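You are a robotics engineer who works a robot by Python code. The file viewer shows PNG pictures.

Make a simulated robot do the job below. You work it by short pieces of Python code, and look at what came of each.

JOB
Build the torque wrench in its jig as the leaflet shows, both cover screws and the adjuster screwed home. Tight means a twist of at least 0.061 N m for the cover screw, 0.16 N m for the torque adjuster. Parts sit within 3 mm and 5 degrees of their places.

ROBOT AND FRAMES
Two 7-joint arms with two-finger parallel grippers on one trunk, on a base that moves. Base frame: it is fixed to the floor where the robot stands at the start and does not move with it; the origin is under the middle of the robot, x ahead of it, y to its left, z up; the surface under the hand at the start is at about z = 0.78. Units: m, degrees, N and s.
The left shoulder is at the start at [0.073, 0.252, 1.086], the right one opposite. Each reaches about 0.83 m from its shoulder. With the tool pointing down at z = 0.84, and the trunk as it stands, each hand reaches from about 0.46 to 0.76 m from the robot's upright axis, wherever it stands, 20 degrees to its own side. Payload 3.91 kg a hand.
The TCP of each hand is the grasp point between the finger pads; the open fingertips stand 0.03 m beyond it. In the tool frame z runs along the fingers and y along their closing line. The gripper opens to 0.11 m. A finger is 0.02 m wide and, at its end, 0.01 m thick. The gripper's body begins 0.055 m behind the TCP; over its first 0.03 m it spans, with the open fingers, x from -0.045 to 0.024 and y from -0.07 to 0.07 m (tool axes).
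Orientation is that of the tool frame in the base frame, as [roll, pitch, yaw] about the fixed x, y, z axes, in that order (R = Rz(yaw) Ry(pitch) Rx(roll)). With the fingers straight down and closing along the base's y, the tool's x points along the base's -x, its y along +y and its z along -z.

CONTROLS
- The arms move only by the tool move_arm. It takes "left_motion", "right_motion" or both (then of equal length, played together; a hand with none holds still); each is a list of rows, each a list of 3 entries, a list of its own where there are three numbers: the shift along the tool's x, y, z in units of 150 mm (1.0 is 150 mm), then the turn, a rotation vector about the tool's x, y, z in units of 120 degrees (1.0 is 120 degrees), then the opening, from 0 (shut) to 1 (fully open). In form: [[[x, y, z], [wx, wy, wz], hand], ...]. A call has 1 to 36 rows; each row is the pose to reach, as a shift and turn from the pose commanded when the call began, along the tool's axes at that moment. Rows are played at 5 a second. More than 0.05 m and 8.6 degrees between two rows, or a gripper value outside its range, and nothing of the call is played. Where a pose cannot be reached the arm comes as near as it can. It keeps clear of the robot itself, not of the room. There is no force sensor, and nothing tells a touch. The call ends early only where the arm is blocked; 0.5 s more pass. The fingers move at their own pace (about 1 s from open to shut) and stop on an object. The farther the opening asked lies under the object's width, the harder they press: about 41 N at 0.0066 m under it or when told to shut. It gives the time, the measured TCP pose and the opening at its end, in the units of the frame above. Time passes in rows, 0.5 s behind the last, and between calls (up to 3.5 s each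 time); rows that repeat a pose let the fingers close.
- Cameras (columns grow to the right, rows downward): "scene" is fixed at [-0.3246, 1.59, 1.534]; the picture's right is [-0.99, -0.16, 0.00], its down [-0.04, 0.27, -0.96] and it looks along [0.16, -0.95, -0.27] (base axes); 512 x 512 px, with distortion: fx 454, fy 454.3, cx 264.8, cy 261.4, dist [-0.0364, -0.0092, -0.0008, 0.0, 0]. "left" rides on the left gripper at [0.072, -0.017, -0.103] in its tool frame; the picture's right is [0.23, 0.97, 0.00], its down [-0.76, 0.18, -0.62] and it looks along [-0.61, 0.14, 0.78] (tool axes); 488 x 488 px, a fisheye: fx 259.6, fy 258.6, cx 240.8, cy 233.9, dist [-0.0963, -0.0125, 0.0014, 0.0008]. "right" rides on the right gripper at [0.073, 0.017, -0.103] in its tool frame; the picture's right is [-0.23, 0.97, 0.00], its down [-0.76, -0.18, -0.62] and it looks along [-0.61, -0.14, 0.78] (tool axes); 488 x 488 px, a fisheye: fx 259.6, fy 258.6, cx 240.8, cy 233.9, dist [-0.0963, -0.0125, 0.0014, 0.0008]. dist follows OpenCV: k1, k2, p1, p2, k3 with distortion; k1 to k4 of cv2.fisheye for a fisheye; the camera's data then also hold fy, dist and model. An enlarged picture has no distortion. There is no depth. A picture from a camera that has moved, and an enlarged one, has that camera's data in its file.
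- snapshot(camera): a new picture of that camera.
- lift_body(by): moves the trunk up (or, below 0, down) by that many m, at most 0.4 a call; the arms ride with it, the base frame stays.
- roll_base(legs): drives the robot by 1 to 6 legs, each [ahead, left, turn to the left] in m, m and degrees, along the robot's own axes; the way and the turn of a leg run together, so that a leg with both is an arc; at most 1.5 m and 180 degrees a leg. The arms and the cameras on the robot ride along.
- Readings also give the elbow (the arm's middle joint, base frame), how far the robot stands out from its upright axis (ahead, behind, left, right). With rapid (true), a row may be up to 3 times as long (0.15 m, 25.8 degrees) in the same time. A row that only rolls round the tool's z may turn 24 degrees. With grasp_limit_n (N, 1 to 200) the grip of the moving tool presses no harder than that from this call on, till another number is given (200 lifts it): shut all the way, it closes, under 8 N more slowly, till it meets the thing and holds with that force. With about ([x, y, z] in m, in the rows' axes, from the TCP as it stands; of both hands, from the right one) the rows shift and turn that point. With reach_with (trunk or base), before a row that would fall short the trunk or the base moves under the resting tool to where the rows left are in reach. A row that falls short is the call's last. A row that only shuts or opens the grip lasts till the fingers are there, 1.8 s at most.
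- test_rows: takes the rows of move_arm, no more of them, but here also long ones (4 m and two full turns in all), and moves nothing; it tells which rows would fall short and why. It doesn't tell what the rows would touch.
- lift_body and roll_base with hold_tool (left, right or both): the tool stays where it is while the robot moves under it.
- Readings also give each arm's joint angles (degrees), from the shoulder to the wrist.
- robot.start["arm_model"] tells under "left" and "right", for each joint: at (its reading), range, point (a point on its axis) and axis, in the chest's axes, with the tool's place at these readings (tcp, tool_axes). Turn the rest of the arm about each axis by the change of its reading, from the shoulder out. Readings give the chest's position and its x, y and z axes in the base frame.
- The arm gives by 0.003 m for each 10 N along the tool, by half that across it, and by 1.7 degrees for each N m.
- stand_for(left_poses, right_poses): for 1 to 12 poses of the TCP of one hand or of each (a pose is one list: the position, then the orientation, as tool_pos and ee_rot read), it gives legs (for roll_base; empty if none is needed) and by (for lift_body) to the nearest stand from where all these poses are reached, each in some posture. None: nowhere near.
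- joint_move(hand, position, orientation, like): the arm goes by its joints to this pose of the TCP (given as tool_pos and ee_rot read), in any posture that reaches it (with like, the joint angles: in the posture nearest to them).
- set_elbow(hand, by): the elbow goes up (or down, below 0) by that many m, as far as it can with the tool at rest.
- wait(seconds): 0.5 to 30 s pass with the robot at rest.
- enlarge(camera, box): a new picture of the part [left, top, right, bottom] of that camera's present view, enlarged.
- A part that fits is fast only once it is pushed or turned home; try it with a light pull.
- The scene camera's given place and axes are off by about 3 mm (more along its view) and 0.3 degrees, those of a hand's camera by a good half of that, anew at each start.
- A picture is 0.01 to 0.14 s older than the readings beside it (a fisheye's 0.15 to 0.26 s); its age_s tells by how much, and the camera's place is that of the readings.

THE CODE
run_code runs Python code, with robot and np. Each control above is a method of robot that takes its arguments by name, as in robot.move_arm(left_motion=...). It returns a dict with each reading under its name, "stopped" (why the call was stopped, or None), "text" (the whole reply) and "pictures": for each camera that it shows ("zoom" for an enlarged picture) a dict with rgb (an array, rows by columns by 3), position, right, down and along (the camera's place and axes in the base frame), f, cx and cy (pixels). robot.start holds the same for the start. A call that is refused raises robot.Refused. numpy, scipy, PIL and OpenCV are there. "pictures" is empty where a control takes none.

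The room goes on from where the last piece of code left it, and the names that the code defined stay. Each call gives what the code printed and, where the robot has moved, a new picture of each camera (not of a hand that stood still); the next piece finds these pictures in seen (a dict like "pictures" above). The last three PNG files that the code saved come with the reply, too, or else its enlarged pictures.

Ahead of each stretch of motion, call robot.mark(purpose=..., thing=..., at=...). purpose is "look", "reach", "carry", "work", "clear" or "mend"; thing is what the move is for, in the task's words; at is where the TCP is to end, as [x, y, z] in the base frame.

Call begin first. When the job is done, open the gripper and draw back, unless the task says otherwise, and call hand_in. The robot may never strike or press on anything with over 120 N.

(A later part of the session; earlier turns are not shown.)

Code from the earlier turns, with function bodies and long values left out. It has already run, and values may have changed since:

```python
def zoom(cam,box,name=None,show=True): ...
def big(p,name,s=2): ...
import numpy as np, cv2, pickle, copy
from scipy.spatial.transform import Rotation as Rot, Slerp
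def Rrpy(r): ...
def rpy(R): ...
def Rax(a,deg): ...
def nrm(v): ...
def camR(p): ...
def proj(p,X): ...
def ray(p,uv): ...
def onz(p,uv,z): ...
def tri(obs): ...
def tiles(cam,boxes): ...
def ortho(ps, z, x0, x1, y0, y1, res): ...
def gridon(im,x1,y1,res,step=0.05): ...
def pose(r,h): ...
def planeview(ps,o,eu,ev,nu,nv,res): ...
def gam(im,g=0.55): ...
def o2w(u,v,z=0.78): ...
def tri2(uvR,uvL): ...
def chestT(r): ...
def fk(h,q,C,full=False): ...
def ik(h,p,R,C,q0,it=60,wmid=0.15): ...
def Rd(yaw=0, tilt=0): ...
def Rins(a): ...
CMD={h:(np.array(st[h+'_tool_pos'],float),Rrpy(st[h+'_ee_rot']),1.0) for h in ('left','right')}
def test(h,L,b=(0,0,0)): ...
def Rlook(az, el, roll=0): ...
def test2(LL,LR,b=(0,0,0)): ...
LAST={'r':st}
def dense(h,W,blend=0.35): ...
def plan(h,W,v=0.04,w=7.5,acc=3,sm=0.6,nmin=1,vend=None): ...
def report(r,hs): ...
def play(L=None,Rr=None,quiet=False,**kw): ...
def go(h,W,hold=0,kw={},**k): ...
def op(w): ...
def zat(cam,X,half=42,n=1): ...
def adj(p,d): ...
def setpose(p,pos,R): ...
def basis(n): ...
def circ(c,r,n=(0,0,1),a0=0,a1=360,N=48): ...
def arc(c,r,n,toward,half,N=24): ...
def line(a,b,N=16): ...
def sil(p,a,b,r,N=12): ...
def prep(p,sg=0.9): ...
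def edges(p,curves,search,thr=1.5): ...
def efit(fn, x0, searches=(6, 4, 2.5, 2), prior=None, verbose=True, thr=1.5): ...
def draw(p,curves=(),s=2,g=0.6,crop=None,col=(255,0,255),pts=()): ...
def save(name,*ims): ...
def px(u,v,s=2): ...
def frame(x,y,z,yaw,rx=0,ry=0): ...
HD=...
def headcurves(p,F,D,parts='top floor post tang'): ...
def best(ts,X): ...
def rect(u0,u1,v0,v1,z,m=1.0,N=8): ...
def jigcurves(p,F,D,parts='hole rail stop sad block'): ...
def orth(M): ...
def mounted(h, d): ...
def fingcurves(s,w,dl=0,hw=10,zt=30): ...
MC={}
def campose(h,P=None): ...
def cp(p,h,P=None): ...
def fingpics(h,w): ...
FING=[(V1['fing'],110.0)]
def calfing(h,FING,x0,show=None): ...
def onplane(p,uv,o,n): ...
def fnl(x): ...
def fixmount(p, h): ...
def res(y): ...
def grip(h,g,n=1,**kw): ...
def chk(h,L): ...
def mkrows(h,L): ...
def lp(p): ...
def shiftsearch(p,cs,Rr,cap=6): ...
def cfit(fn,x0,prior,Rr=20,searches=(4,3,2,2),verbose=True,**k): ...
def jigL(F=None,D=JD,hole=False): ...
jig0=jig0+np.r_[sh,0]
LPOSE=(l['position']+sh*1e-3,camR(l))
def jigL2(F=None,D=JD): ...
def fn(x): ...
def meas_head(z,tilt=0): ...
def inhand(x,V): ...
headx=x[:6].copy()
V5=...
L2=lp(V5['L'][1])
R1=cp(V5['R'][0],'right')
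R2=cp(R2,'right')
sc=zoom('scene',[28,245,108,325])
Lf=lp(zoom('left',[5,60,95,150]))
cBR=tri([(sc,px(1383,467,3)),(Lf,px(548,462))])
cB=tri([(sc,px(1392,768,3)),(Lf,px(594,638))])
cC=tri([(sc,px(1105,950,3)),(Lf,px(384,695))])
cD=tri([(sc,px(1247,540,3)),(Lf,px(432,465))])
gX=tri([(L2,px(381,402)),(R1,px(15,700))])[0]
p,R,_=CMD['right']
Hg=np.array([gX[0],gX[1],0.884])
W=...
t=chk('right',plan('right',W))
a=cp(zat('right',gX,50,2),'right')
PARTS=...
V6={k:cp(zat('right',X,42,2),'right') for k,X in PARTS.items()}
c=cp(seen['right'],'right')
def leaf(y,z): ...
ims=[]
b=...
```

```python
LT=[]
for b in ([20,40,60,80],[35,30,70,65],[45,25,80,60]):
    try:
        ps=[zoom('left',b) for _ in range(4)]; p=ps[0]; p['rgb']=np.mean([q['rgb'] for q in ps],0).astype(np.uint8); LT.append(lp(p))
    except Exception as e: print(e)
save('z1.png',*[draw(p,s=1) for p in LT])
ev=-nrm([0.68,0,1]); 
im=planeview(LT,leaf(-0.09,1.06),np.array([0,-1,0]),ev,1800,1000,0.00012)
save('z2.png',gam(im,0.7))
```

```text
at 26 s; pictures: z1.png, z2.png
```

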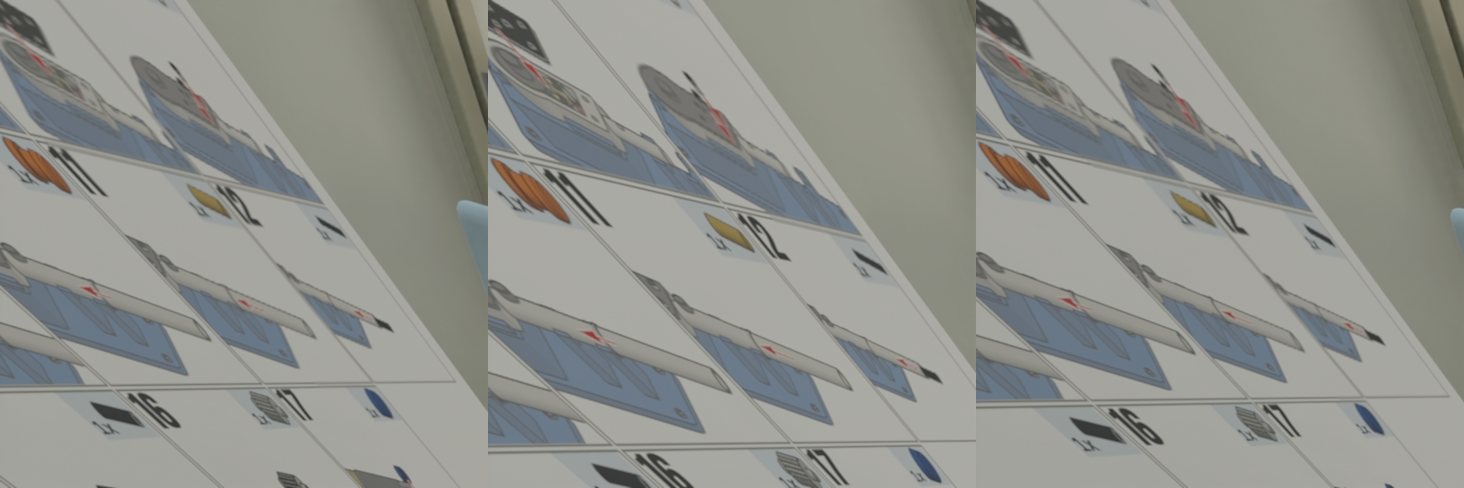

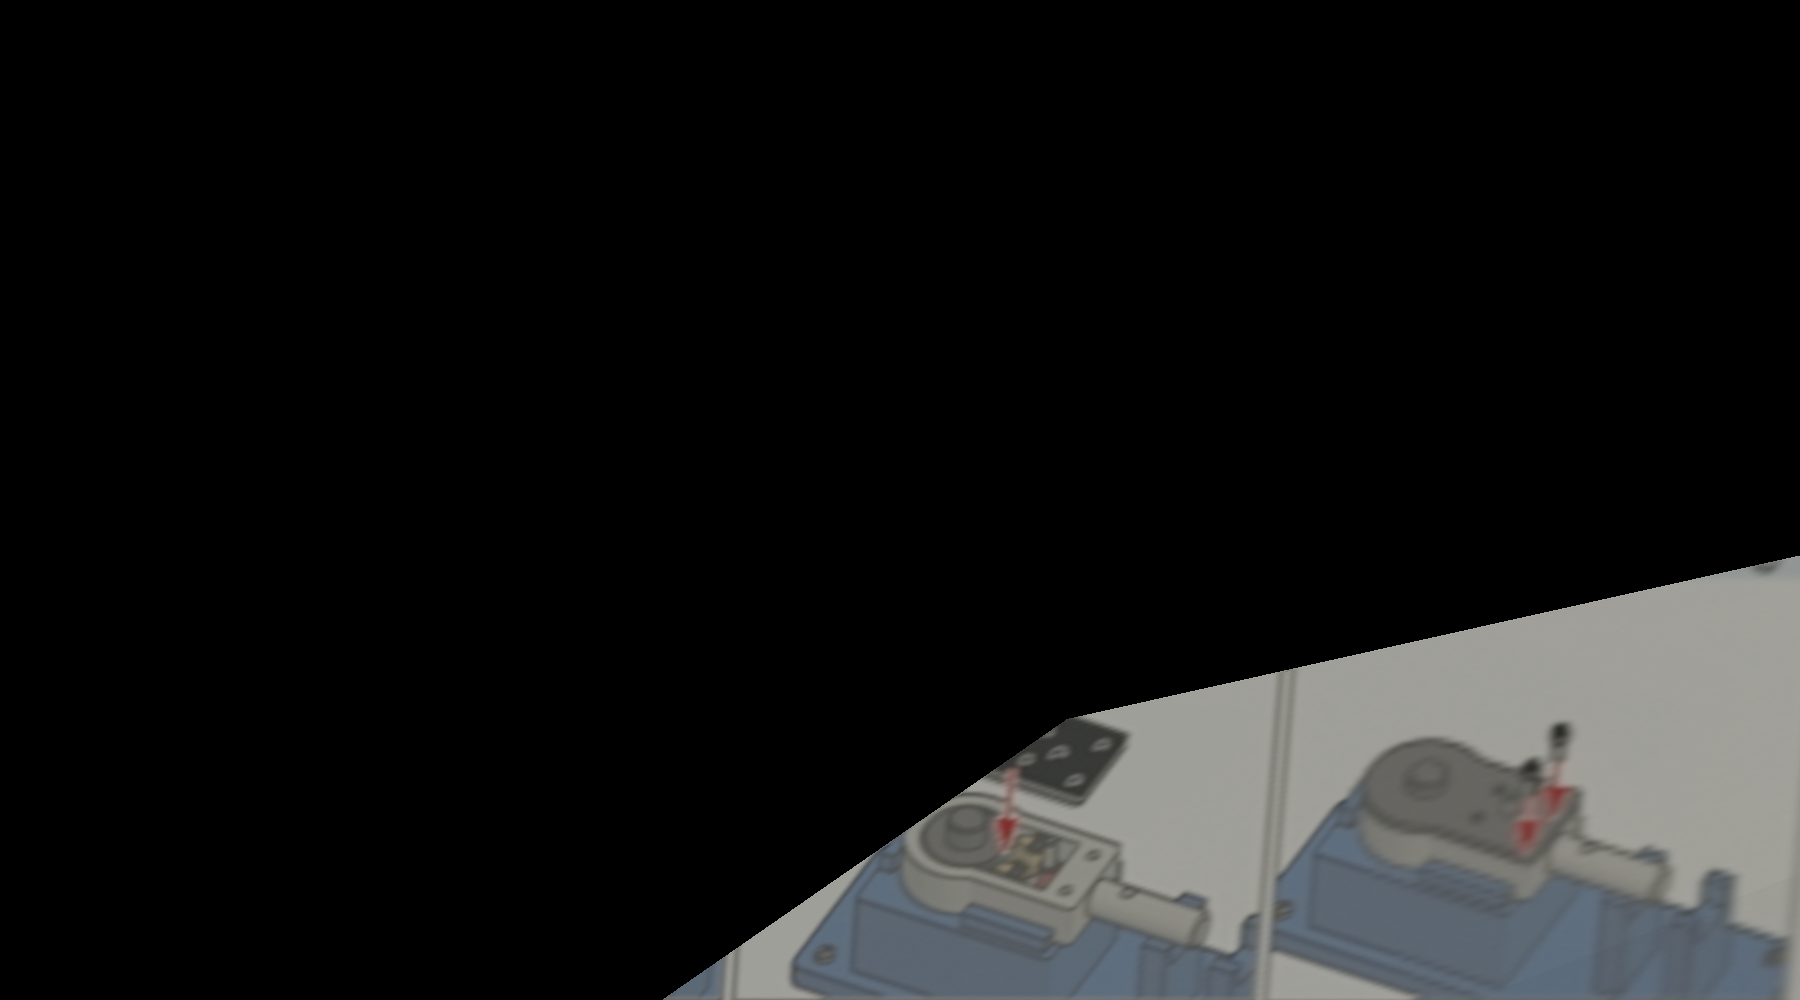

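```python
Z=np.array([0,0,1.])
def mm(cs): return [np.asarray(c)*1e-3 for c in cs]
def cmm(p): return {'position':p['position']*1000}
def gearcurves(p,c,D,parts='top boss disc'):
    c=np.array(c,float); pc=cmm(p); v=pc['position']-c; cs=[]
    if 'top' in parts: cs+=[circ(c,D['rt'],N=30),arc(c-Z*D['ch'],D['rb'],Z,-v,75,16)]
    if 'boss' in parts: cs+=sil(pc,c-Z*2,c-Z*(D['hb']-1),D['rb'],6)
    if 'disc' in parts: cs+=[arc(c-Z*D['hb'],D['rd'],Z,v,120,40)]
    return mm(cs)
GD=dict(rt=7.5,ch=1.3,rb=9,hb=10,rd=18.8)
g6=V6['gear']; prep(g6); prep(V5['L'][1]); L2=lp(V5['L'][1])
c0=onz(g6,proj(g6,gX)+[8,19],0.8265)*1000
kk=list(GD)
def fn(x):
    D=dict(zip(kk,x[3:8])); l=adj(L2,x[8:14])
    return [(g6,gearcurves(g6,x[:3],D)),(l,gearcurves(l,x[:3],D,'top boss'))]
x0=np.r_[c0,[GD[k] for k in kk],np.zeros(6)]
x=cfit(fn,x0,lambda y:(y-x0)/np.array([5,5,2,1,1,1,2,1,1,1,1,.1,.1,.1]),Rr=12); GD.update(zip(kk,x[3:8])); gear0=x[:3]
o=fn(x); save('z1.png',draw(*o[0]),draw(*o[1],s=4,crop=(gX,120)))
```

```text
shifts [array([3., 9.]), array([ 0., -3.])]
fit [ 604.68 -202.87  827.72    7.32    1.36    9.05   10.76   18.55   -0.07    0.06   -0.14   -0.     -0.01   -0.  ] 
 sd [0.11 0.47 0.99 0.05 0.19 0.08 0.21 0.12 0.75 0.94 0.89 0.09 0.08 0.09] medres 0.03
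at 26 s; pictures: z1.png
```

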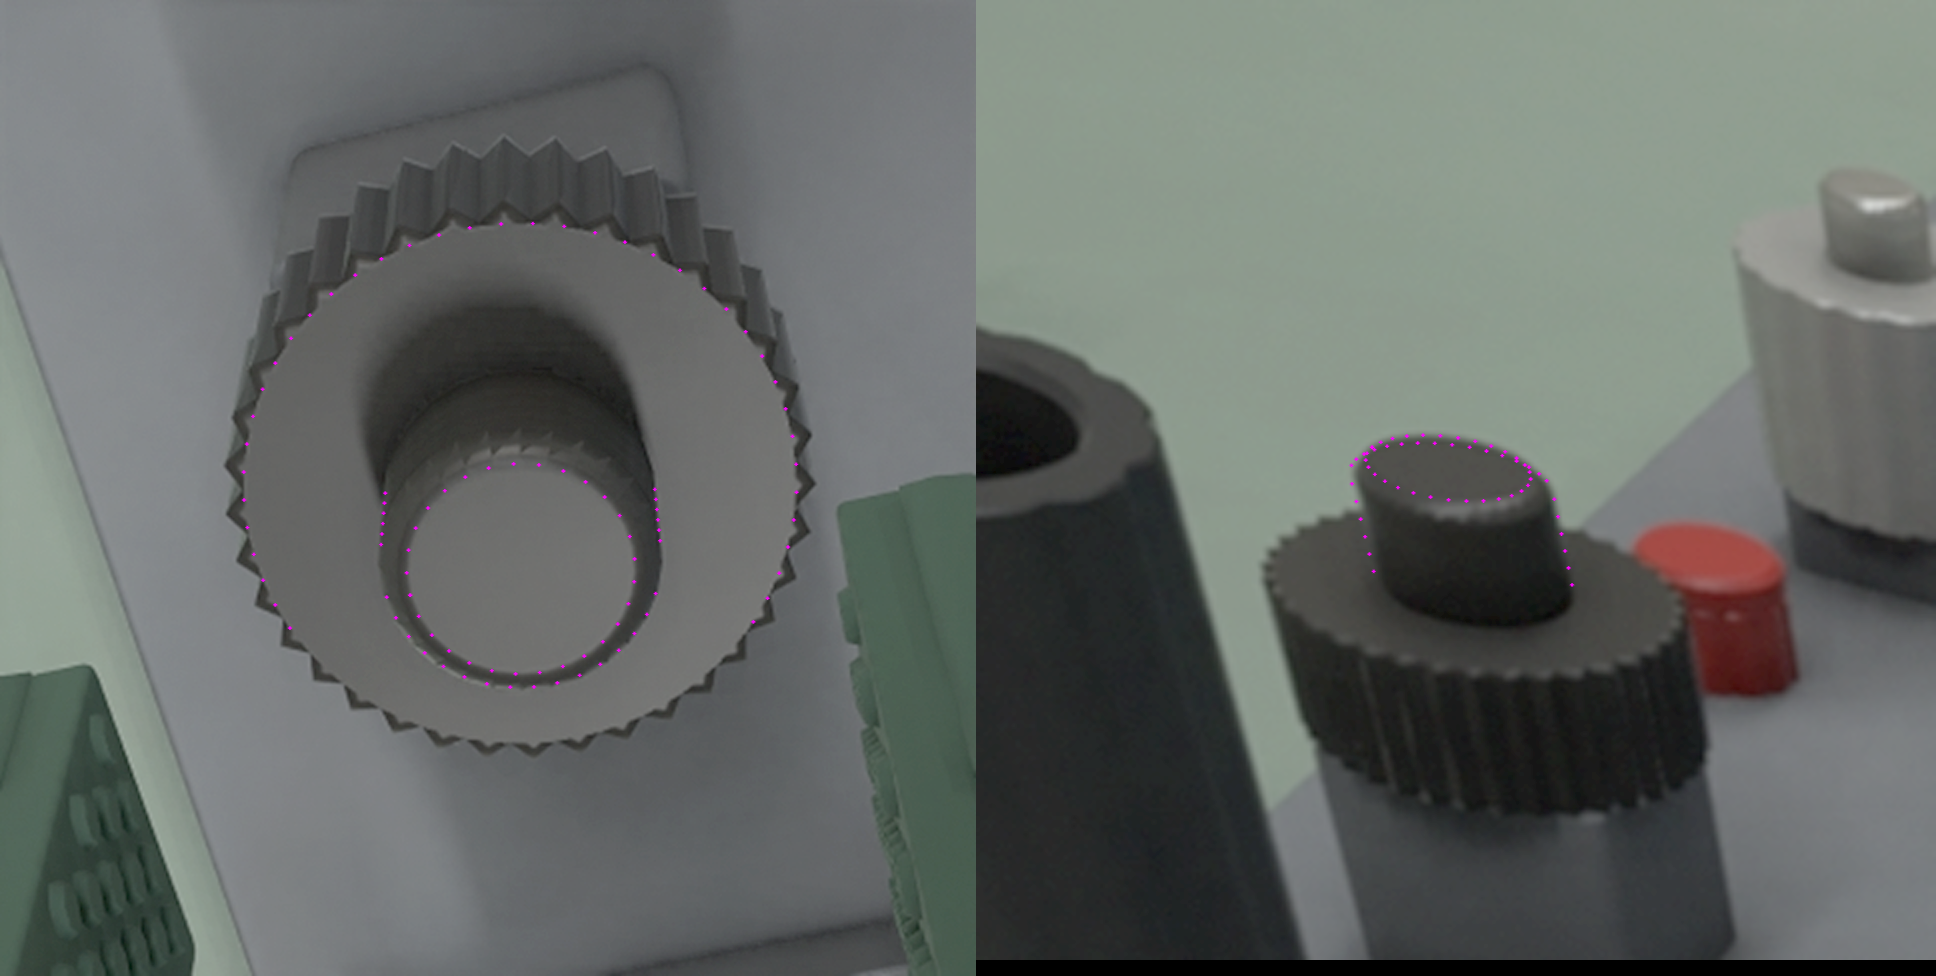

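```python
def settle(): LAST['r']=robot.wait(seconds=0.5)
Lh=zat('left',[0.39,-0.08,0.84],46,3); prep(Lh)
def fn(x):
    l=adj(lp(Lh),x[4:10]); F=frame(*x[:4]); return [(l,headcurves(l,F,HD,'top post')),(l,jigL2())]
x0=np.r_[headx[:4],np.zeros(6)]
x=cfit(fn,x0,lambda y:(y-x0)/np.array([1,1,.1,.5,1,1,1,.1,.1,.1]),Rr=10); print(x[:4]-jig0)
Gg=np.r_[gear0[:2]*1e-3,0.8502]
robot.mark(purpose='reach',thing='ratchet gear',at=Gg.tolist())
go('right',[(Gg,Rd(90),op(0.028),0.012)])
grip('right',0)
w=LAST['r']['right_gripper_width']
g7=cp(zat('right',gear0*1e-3,55,2),'right'); prep(g7)
def fn2(x):
    D=dict(zip(kk,x[3:8])); b=adj(g7,x[8:14])
    return [(g6,gearcurves(g6,x[:3],D)),(b,gearcurves(b,x[:3],D,'top')+mm([arc(x[:3]-Z*D['hb'],D['rd'],Z,[0,-1,0],55,30)]))]
x0=np.r_[gear0,[GD[k] for k in kk],np.zeros(6)]
x2=cfit(fn2,x0,lambda y:(y-x0)/np.array([5,5,3,1,1,1,2,1,.2,.2,.2,.05,.05,.05]),Rr=15)
save('z1.png',draw(*fn2(x2)[1]))
if 0.015<w<0.02:
    Hh=np.array([0.3896,-0.0517,0.925])
    robot.mark(purpose='carry',thing='ratchet gear',at=Hh.tolist())
    go('right',[(Gg+[0,0,0.03],Rd(90),0,0.015),(Gg+[-0.02,0,0.075],Rd(90),0),(Hh+[0.01,-0.01,0.012],Rd(90),0),(Hh,Rd(90),0,0.015)]); settle()
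    save('z2.png',draw(zat('right',[0.39,-0.06,0.87],70,2)),draw(zat('left',[0.39,-0.06,0.865],50,2)))
```

```text
shifts [array([-2.,  2.]), array([-1.,  0.])]
fit [390.14 -49.48 846.47 -89.52   0.16   0.06  -0.4   -0.     0.02   0.01] 
 sd [0.11 0.41 0.1  0.19 0.34 0.49 0.46 0.06 0.08 0.06] medres 0.16
[-0.4373  0.9411 20.4532  0.0931]
right t=27.6 [ 0.6043 -0.2037  0.8509] [179.9, 0.1, -89.8] err mm [-0.4 -0.8  0.7] deg [0.1 0.1 0.2] w 0.0287 q [110  32 -80  78  80 -92 -45]
right t=28.2 [ 0.6039 -0.2034  0.851 ] [179.9, 0.1, -89.8] err mm [-0.8 -0.5  0.8] deg [0.1 0.1 0.2] w 0.0171 q [110  32 -80  78  80 -92 -45]
shifts [array([0., 0.]), array([-2., -1.])]
fit [ 604.7  -202.8   827.6     7.32    1.52    9.09   10.76   18.57    0.25    0.05    0.01   -0.01    0.04    0.01] 
 sd [0.16 0.73 1.5  0.08 0.16 0.1  0.21 0.19 0.14 0.15 0.18 0.04 0.05 0.05] medres 0.03
right t=31.3 [ 0.3904 -0.0526  0.9244] [179.9, 0.1, -89.9] err mm [ 0.8 -0.9 -0.6] deg [0.1 0.1 0.1] w 0.0171 q [117  24 -82 119  91 -98   5]
at 32 s; pictures: scene, right, z1.png, z2.png
```

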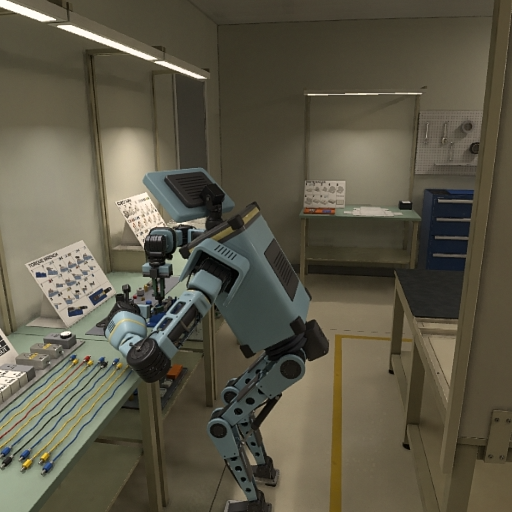

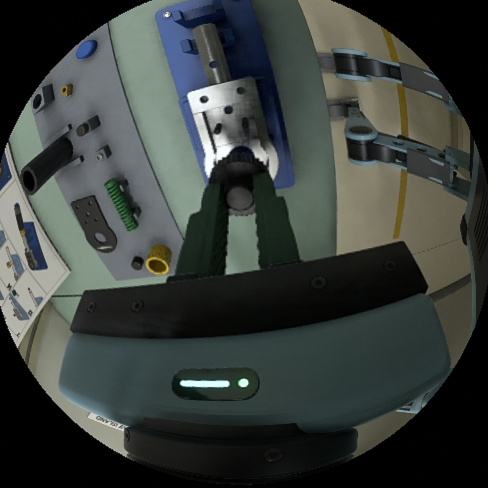

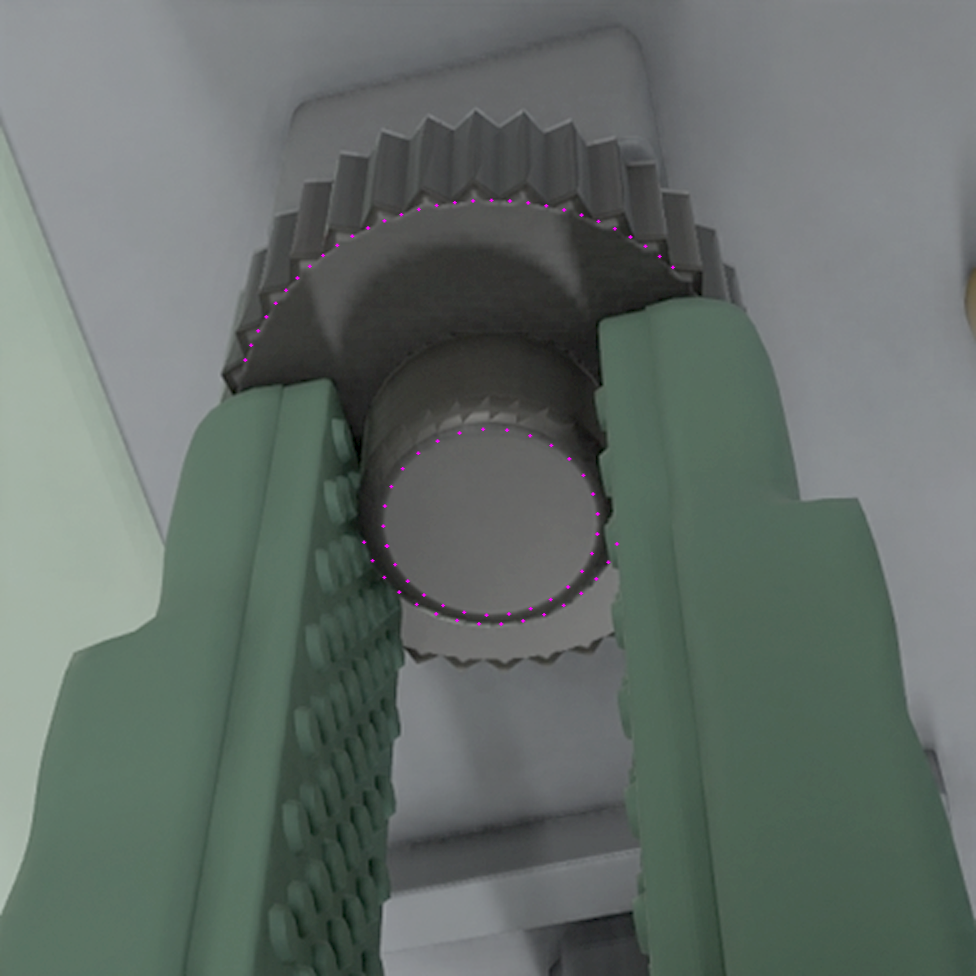

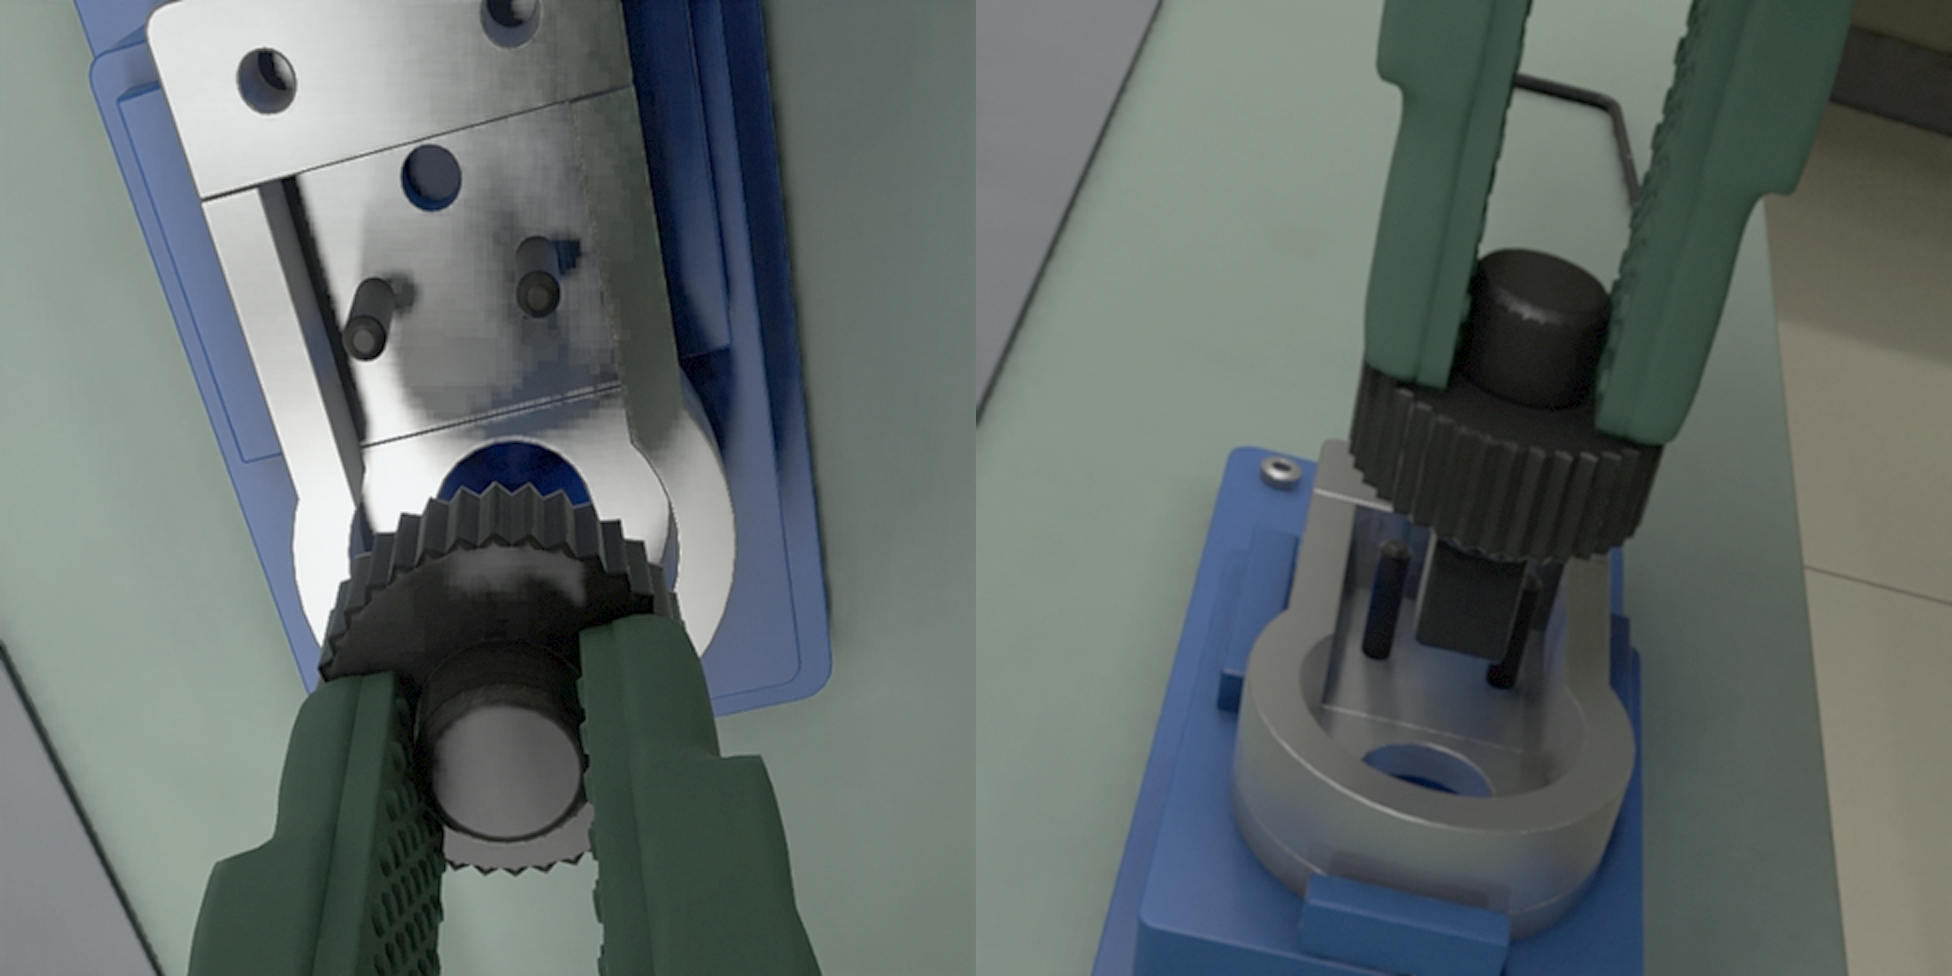

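```python
def fingerhulls(h,w=None,P=None):
    p,R=(CMD[h][:2] if P is None else P); w=LAST['r'][h+'_gripper_width'] if w is None else w; out=[]
    for s in (-1,1):
        for z0,z1,t in ((0.008,0.0305,0.0105),(-0.056,0.008,0.017)):
            out.append(np.array([p+R@[x,s*(w/2+y),z] for x in (-0.0105,0.0105) for y in (-0.0005,t) for z in (z0,z1)]))
    out.append(np.array([p+R@[x,y,z] for x in (-0.045,0.024) for y in (-0.07,0.07) for z in (-0.085,-0.055)]))
    return out
def cylhull(c,r,h,n=Z): return np.r_[circ(c,r,n,N=17),circ(np.array(c)-nrm(n)*h,r,n,N=17)]
def visible(p,cs,hulls,margin=5):
    H,W=p['rgb'].shape[:2]; M=np.zeros((H,W),np.uint8)
    for X in hulls:
        X=X[((X-p['position'])@p['along'])>0.005]
        if len(X)>2: cv2.fillConvexPoly(M,cv2.convexHull(np.clip(proj(p,X),-2e4,2e4).astype(np.int32)),1)
    if margin>0: M=cv2.dilate(M,np.ones((2*margin+1,)*2,np.uint8))
    out=[]
    for c in cs:
        uv=proj(p,c).round().astype(int); ok=(uv>4).all(1)&(uv[:,0]<W-5)&(uv[:,1]<H-5)
        ok[ok]=M[uv[ok,1],uv[ok,0]]==0
        i=0
        while i<len(c):
            j=i
            while j<len(c) and ok[j]: j+=1
            if j-i>=3: out.append(c[i:j])
            i=j+1
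    return out
HX=np.r_[390.0,-50.5,846.5,-89.6]; FH=frame(*HX)
def tcp_of(pic,h='right'):
    Rc=camR(pic); mp,mR=mounted(h,MC[h]); Rt=Rc@mR.T; return pic['position']-Rt@mp,Rt
OFF={'right':np.zeros(3)}
def cpo(p,h='right'): return cp(p,h,(CMD[h][0]+OFF[h],CMD[h][1]))
def relfit(pr,pl,ref,part,c0,sc,hulls,Rr=14,name='z1.png',crop=None,s=2,searches=(4,3,2,2)):
    # ref(pic,side)->curves (m); part(pic,side,c)->curves; c in mm
    global LPOSE
    prs=pr if isinstance(pr,list) else [pr]
    for p in prs+([pl] if pl else []): prep(p)
    prs=[cpo(p) for p in prs]; pl=lp(pl) if pl else None
    rR=[visible(p,ref(p,'right'),hulls) for p in prs]; rL=visible(pl,ref(pl,'left'),hulls) if pl else None
    n=len(c0)
    def fn(x):
        o=[]
        for i,(p,r) in enumerate(zip(prs,rR)):
            a=adj(p,x[n:n+6])
            if r: o.append((a,r))
            if i==0:
                q=part(a,'right',x[:n])
                if q: o.append((a,q))
        if pl:
            l=adj(pl,x[n+6:]); o.append((l,rL)); q=part(l,'left',x[:n])
            if q: o.append((l,q))
        return o
    x0=np.r_[c0,np.zeros(12)]; sg=np.r_[sc,1.5,1.5,1.5,.15,.15,.15,.7,.7,.7,.07,.07,.07]
    x=cfit(fn,x0,lambda y:(y-x0)/sg,Rr=Rr,searches=searches)
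    a=adj(prs[0],x[n:n+6]); t,Rt=tcp_of(a); OFF['right']=t-CMD['right'][0]
    print('tcp-cmd',(OFF['right']*1000).round(2),'rot',np.degrees(Rot.from_matrix(Rt@CMD['right'][1].T).as_rotvec()).round(2),'part in tool',(Rt.T@(x[:3]*1e-3-t)*1000).round(2))
    ims=[draw(a,rR[0]+part(a,'right',x[:n]),s=s,crop=crop)]
    if pl:
        l=adj(pl,x[n+6:]); ims.append(draw(l,rL+part(l,'left',x[:n]),s=s,crop=crop))
    save(name,*ims); return x[:n]
def refhead(p,side): return headcurves(p,FH,HD,'top floor post' if side=='right' else 'top post')
def gpart(p,side,c):
    if side=='right': return gearcurves(p,c,GD,'top')+mm([arc(c-Z*GD['hb'],GD['rd'],Z,[0,-1,0],50,30)])
    return gearcurves(p,c,GD,'top')+mm([arc(c-Z*GD['hb'],GD['rb'],Z,[0,1,0],50,14)])
OFF['right']=np.array([0.4,1.3,-0.5])*1e-3
c0=(CMD['right'][0]+OFF['right'])*1000+[0,0,-22.6]
pr=zat('right',[0.39,-0.065,0.87],76,2); pl=zat('left',[0.39,-0.06,0.865],50,3)
c=relfit(pr,pl,refhead,gpart,c0,[2,2,2],fingerhulls('right')+[cylhull(c0*1e-3,0.0205,0.046)])
print('gear - pocket',c-HX[:3])
```

```text
shifts [array([3., 8.]), array([-2.,  0.]), array([-3.,  2.]), array([-3., -6.])]
fit [390.34 -53.15 901.6   -0.56  -2.64   1.42  -0.04   0.05  -0.16   0.33  -0.49   1.15  -0.     0.04   0.03] 
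 sd [0.15 0.18 0.22 0.41 0.46 0.27 0.14 0.11 0.1  0.33 0.39 0.87 0.07 0.07 0.07] medres 0.20
tcp-cmd [ 0.61  0.12 -3.2 ] rot [ 0.03 -0.07  0.16] part in tool [ 1.58 -0.1  20.2 ]
gear - pocket [ 0.3448 -2.6495 55.1019]
at 32 s; pictures: z1.png
```

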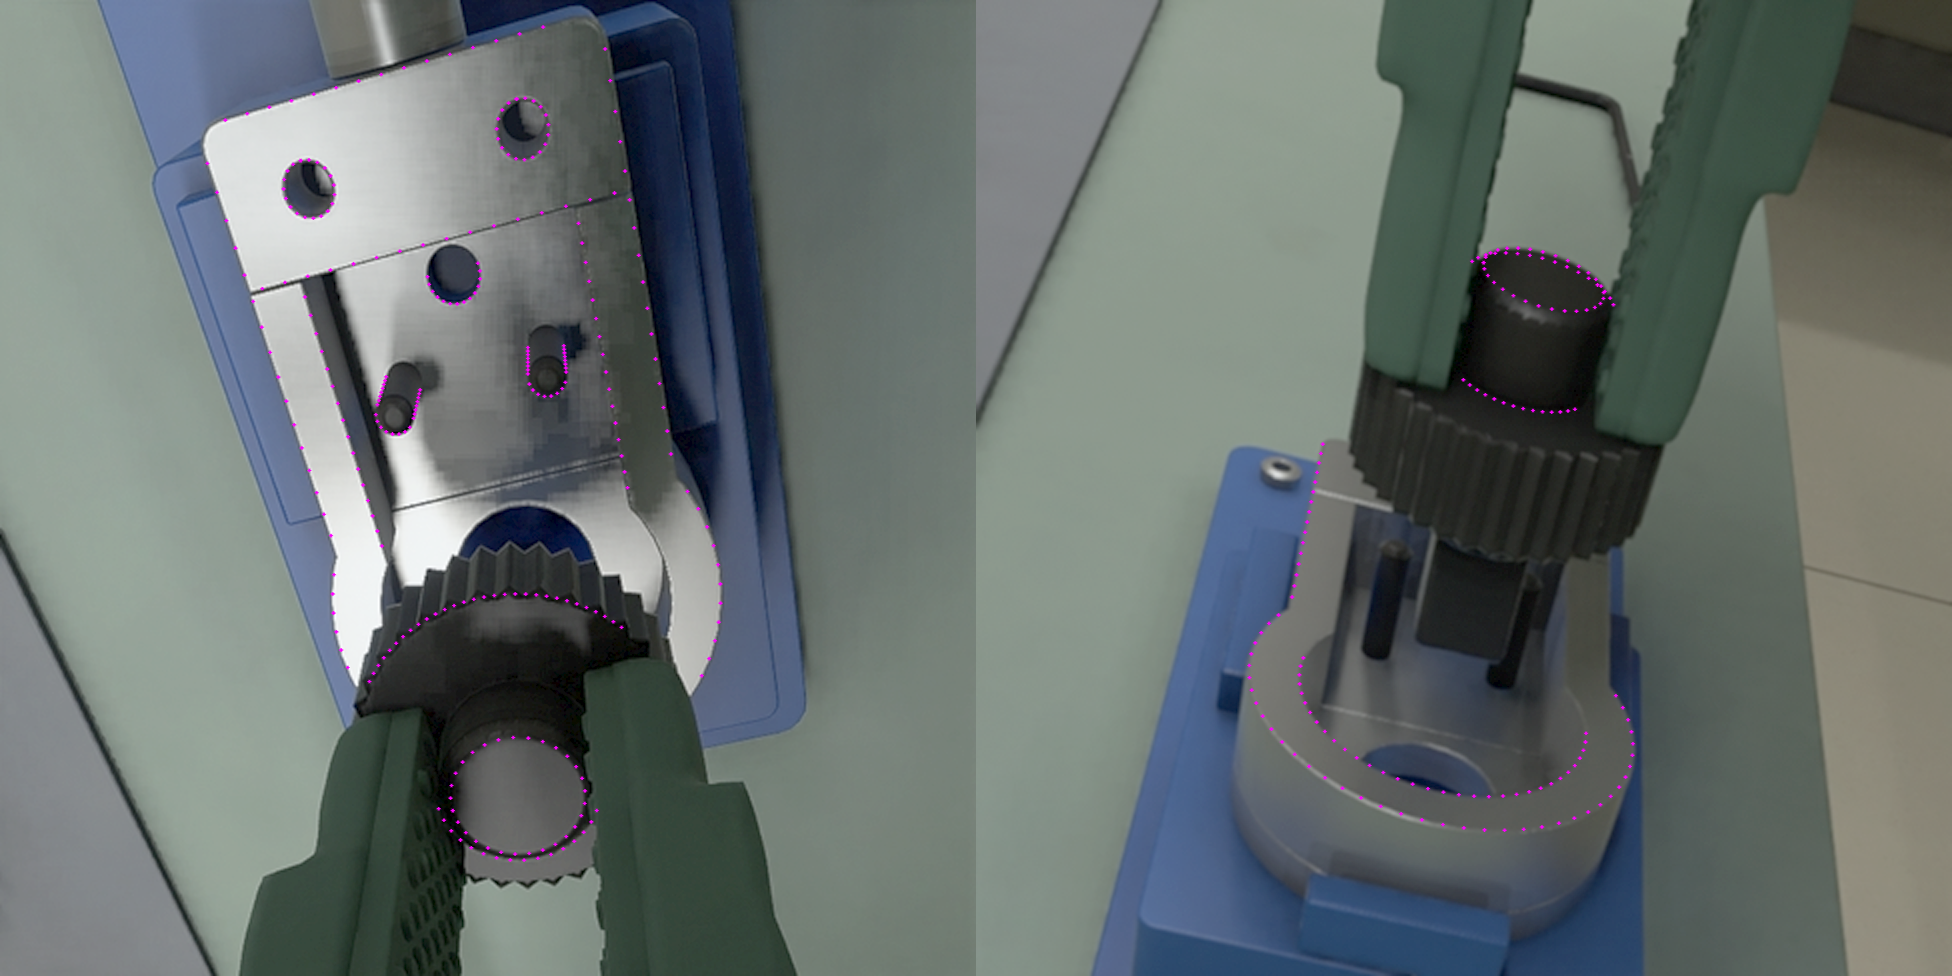

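```python
def scaled(D,k): return {a:(b*k) for a,b in D.items()}
def fingL(t,Rt,w):
    cs=[]
    for s in (-1,1):
        y=s*(w/2+0.6)
        cs+=[line([-9.7,y+s*1,29.85],[-9.7,y+s*6,29.85],8)]
    return [t+(c*1e-3)@Rt.T for c in cs]
w=LAST['r']['right_gripper_width']*1000
prr=cpo(pr); pll=lp(pl); hul=fingerhulls('right')+[cylhull(c*1e-3,0.0205,0.046)]
def vismask(p,cs,hulls):
    H,W=p['rgb'].shape[:2]; M=np.zeros((H,W),np.uint8)
    for X in hulls: cv2.fillConvexPoly(M,cv2.convexHull(np.clip(proj(p,X),-2e4,2e4).astype(np.int32)),1)
    M=cv2.dilate(M,np.ones((11,11),np.uint8)); out=[]
    for i,cv in enumerate(cs):
        uv=proj(p,cv).round().astype(int); ok=(uv>4).all(1)&(uv[:,0]<W-5)&(uv[:,1]<H-5); ok[ok]=M[uv[ok,1],uv[ok,0]]==0
        d=np.diff(np.r_[0,ok.astype(int),0])
        out+=[(i,a,b) for a,b in zip(np.where(d==1)[0],np.where(d==-1)[0]) if b-a>=3]
    return out
mR=vismask(prr,refhead(prr,'right'),hul); mL=vismask(pll,refhead(pll,'left'),hul)
Lh2=lp(Lh)
def fn(x):
    a=adj(prr,x[3:9]); l=adj(pll,x[9:15]); D=scaled(HD,1+x[15]/100); G2=scaled(GD,1+x[16]/100); cc=x[:3]; l2=adj(Lh2,x[17:23])
    A=headcurves(a,FH,D,'top floor post'); B=headcurves(l,FH,D,'top post'); t,Rt=tcp_of(a)
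    return [(a,[A[i][u:v] for i,u,v in mR]),(a,gearcurves(a,cc,G2,'top')+mm([arc(cc-Z*G2['hb'],G2['rd'],Z,[0,-1,0],50,30)])),
            (l,[B[i][u:v] for i,u,v in mL]),(l,gearcurves(l,cc,G2,'top')),(l,fingL(t,Rt,w)),(l2,headcurves(l2,FH,D,'top post'))]
x0=np.r_[c,np.zeros(12),0,0,np.zeros(6)]
pri=lambda y:np.r_[(y-x0)[:17]/np.r_[3,3,3,3,3,3,.15,.15,.15,3,3,3,.1,.1,.1,2,3],(y[17:]-y[9:15])/np.r_[.3,.3,.3,.03,.03,.03]]
x=cfit(fn,x0,pri,Rr=12)
o=fn(x); t,Rt=tcp_of(o[0][0]); print((t-CMD['right'][0])*1000, Rt.T@(x[:3]*1e-3-t)*1000, x[:3]-HX[:3])
save('z1.png',draw(o[2][0],o[2][1]+o[3][1]+o[4][1],s=3))
```

```text
shifts [array([ 1., -1.]), array([0., 1.]), array([-3.,  2.]), array([-1., -1.]), array([0., 1.]), array([-2.,  2.])]
fit [390.39 -52.95 901.14  -0.24  -0.24   0.56  -0.02   0.08  -0.14   0.36  -1.25   3.57   0.03   0.03   0.02  -0.16  -2.07   0.27  -1.51   3.51   0.04   0.02
   0.02] 
 sd [0.13 0.17 0.21 0.39 0.46 0.2  0.14 0.11 0.09 0.39 0.36 0.92 0.08 0.08 0.08 0.21 0.33 0.41 0.37 0.9  0.08 0.08 0.08] medres 0.14
[ 0.7406  0.2962 -3.764 ] [ 1.5535 -0.0382 20.0985] [ 0.393  -2.4532 54.6372]
at 32 s; pictures: z1.png
```

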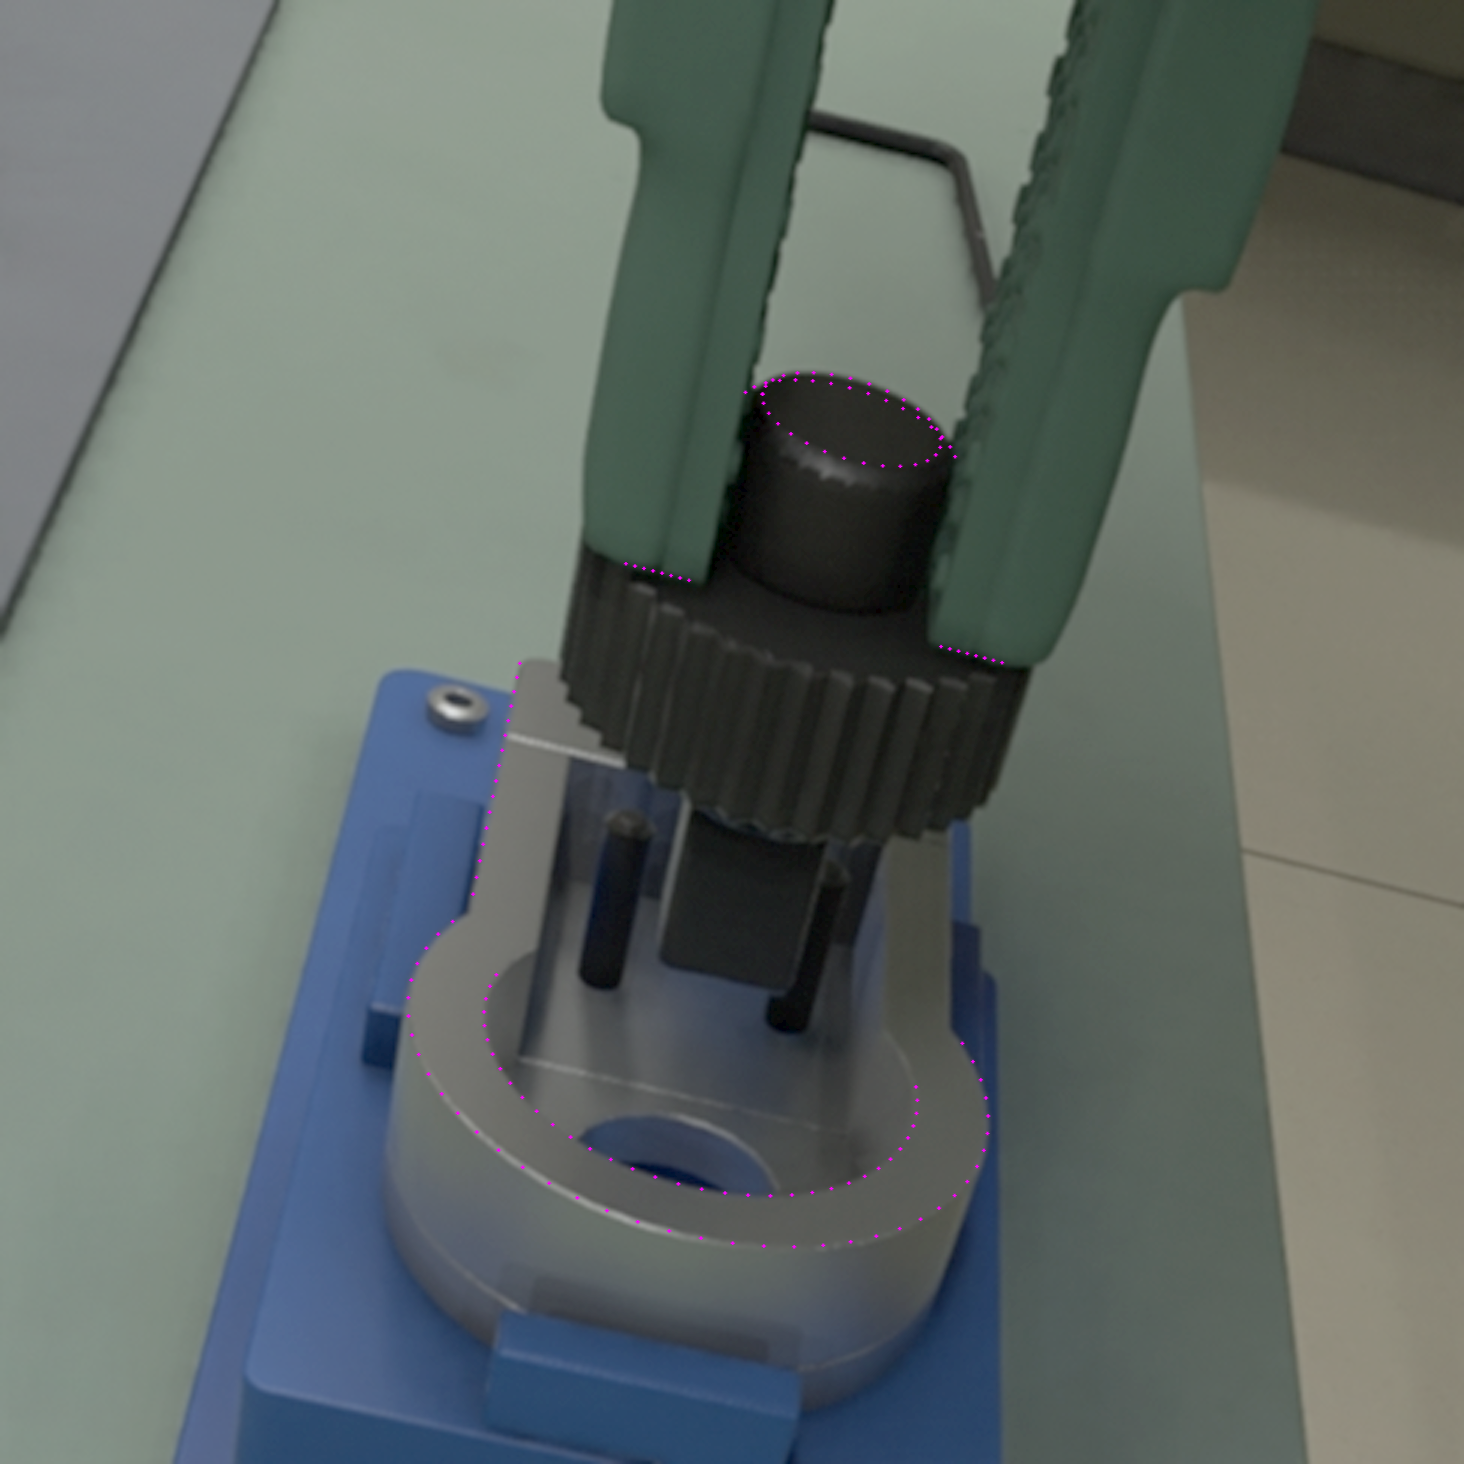

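```python
GD=scaled(GD,1+x[16]/100); c=x[:3].copy(); l=adj(pll,x[9:15]); LPOSE=(l['position'],camR(l)); OFF['right']=t-CMD['right'][0]
def shiftto(d,pre=None,v=0.006,R=None,g=None,h='right',st=True):
    # d in mm: sideways part first (within pre mm of height), then straight
    p,R0_,g0=CMD[h]; R=R0_ if R is None else R; d=np.array(d,float)*1e-3; W=[]
    if pre is not None: W.append((p+[d[0],d[1],-pre*1e-3],R,g,v))
    W.append((p+d,R,g,v)); go(h,W,sm=0.3)
    if st: settle()
d=np.r_[HX[:2]-c[:2],HX[2]+25.5-c[2]]
robot.mark(purpose='carry',thing='ratchet gear',at=(CMD['right'][0]+d*1e-3+[0,0,-0.016]).tolist())
shiftto(d,pre=14,v=0.01)
c0=c+d
pr=zat('right',[0.39,-0.07,0.855],76,2); pl=zat('left',[0.39,-0.06,0.85],46,3)
c=relfit(pr,pl,refhead,gpart,c0,[1,1,1],fingerhulls('right',P=(CMD['right'][0]+OFF['right'],CMD['right'][1]))+[cylhull(c0*1e-3,0.0205,0.024)])
print('gear - pocket',c-HX[:3])
```

```text
right t=33.2 [ 0.3884 -0.0499  0.8948] [-180.0, 0.2, -89.9] err mm [-0.8 -0.7 -1.1] deg [0.2 0.  0.1] w 0.0171 q [114  23 -84 119  87 -96   5]
shifts [array([-3., -4.]), array([0., 0.]), array([1., 0.]), array([3., 3.])]
fit [389.44 -49.67 871.88   0.59   0.43   0.43  -0.03   0.07  -0.13  -0.11   0.01   0.12   0.     0.    -0.  ] 
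 sd [0.1  0.09 0.11 0.37 0.37 0.22 0.14 0.12 0.1  0.31 0.31 0.53 0.06 0.06 0.07] medres 0.11
tcp-cmd [ 0.17  1.11 -3.79] rot [ 0.02 -0.03  0.14] part in tool [ 1.54 -0.05 20.2 ]
gear - pocket [-0.5577  0.8287 25.3754]
at 34 s; pictures: scene, right, z1.png
```

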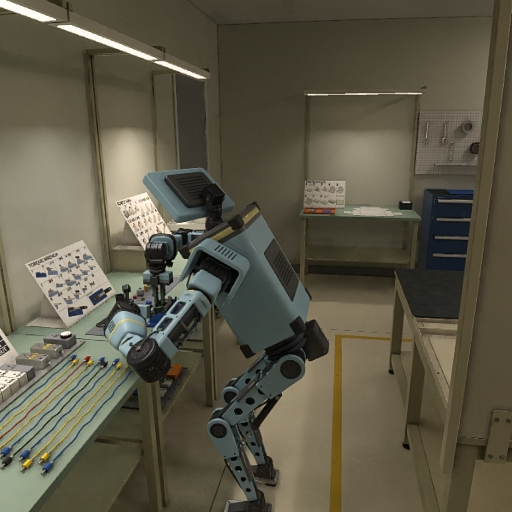

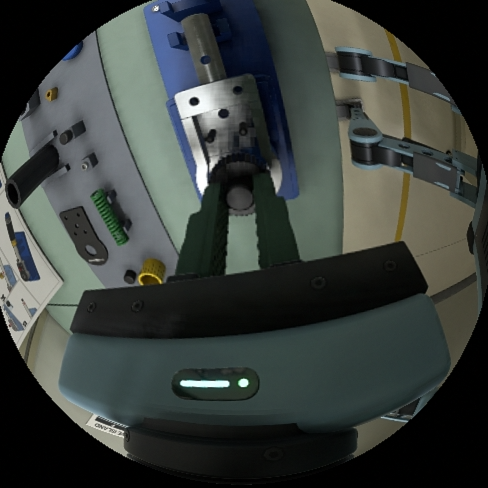

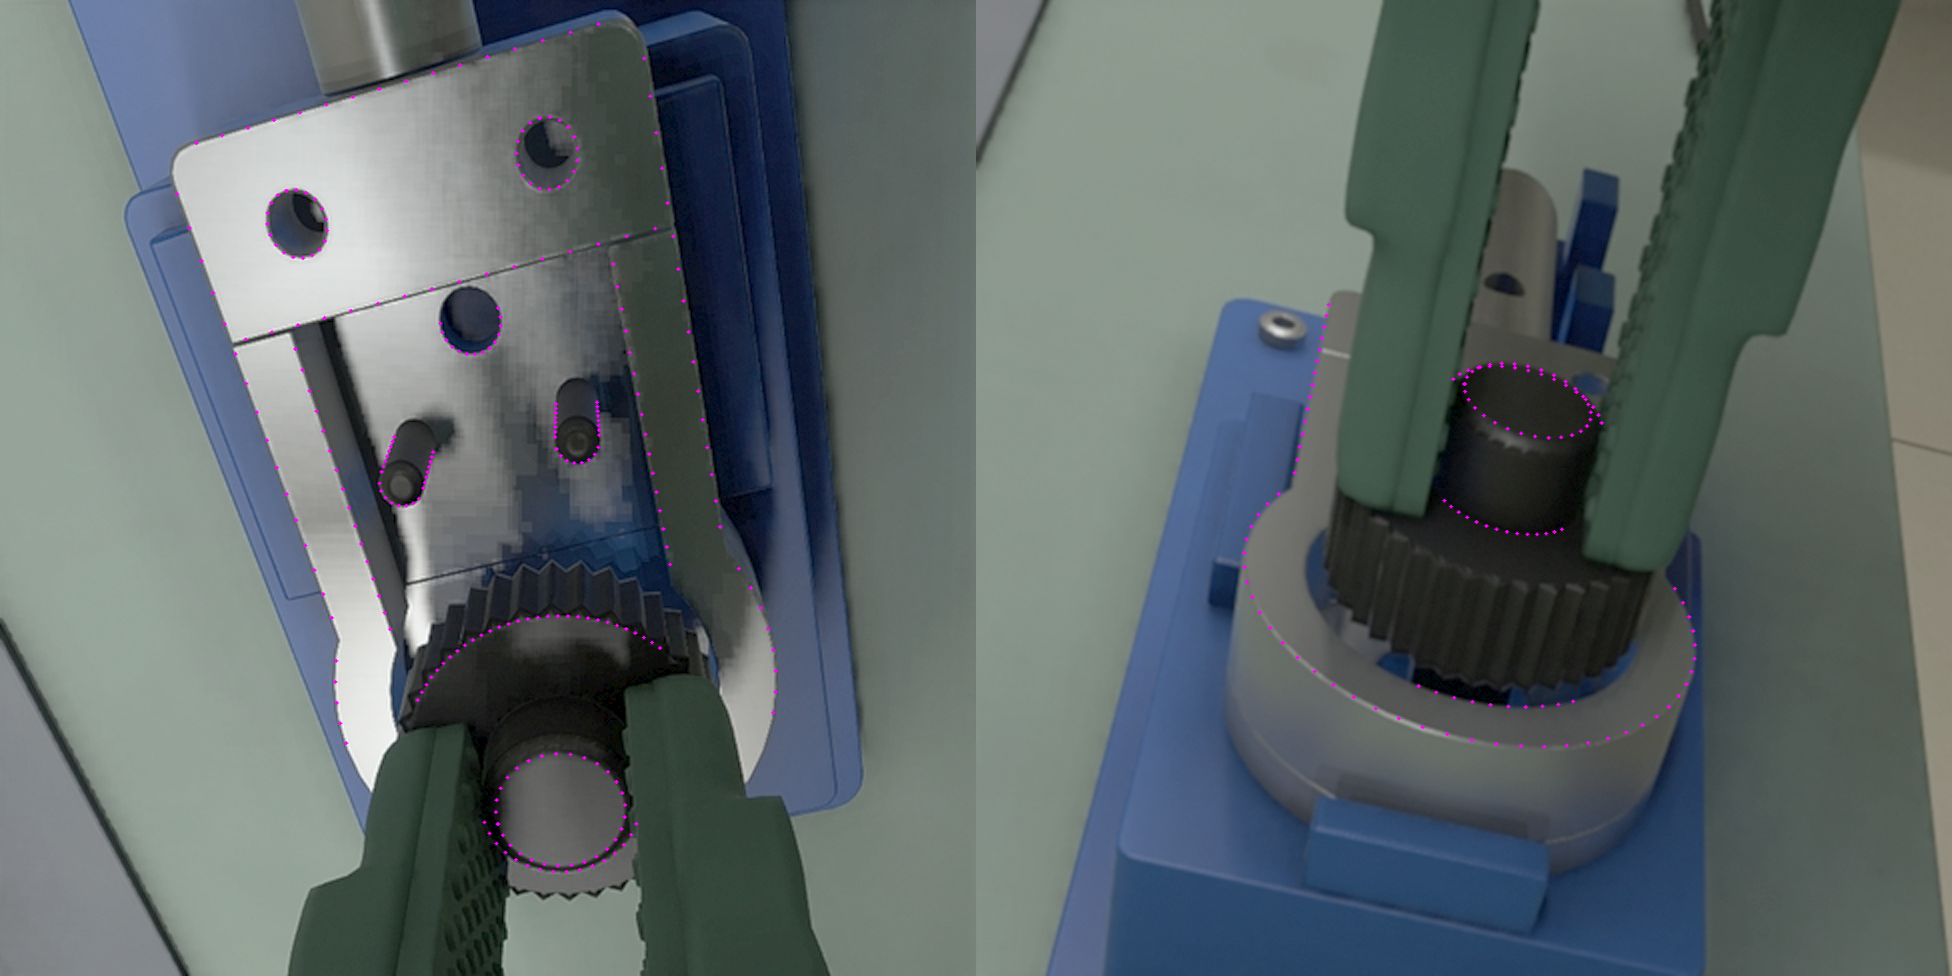

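```python
def fh(h='right'): return fingerhulls(h,P=(CMD[h][0]+OFF[h],CMD[h][1]))
d=np.r_[HX[:2]-c[:2],-1.6]
shiftto(d,v=0.003)
c0=c+d
pr=zat('right',[0.39,-0.07,0.855],76,2); pl=zat('left',[0.39,-0.06,0.85],46,3)
c=relfit(pr,pl,refhead,gpart,c0,[1,1,1],fh()+[cylhull(c0*1e-3,0.0205,0.024)],Rr=8)
print('gear - pocket',c-HX[:3])
```

```text
right t=34.5 [ 0.3889 -0.05    0.8942] [-180.0, 0.2, -89.9] err mm [-0.9  0.1 -0.1] deg [0.2 0.  0.1] w 0.0171 q [114  24 -84 119  86 -96   5]
shifts [array([ 0., -3.]), array([0., 0.]), array([0., 2.]), array([ 3., -1.])]
fit [389.8  -50.19 870.75   0.13   0.41  -0.23  -0.03   0.07  -0.14  -0.12   0.     0.2   -0.     0.01  -0.  ] 
 sd [0.1  0.1  0.15 0.38 0.37 0.22 0.14 0.12 0.1  0.32 0.33 0.56 0.06 0.06 0.07] medres 0.09
tcp-cmd [-0.03  1.4  -3.31] rot [ 0.02 -0.04  0.15] part in tool [ 1.52 -0.05 20.2 ]
gear - pocket [-0.1976  0.311  24.2539]
at 35 s; pictures: scene, z1.png
```

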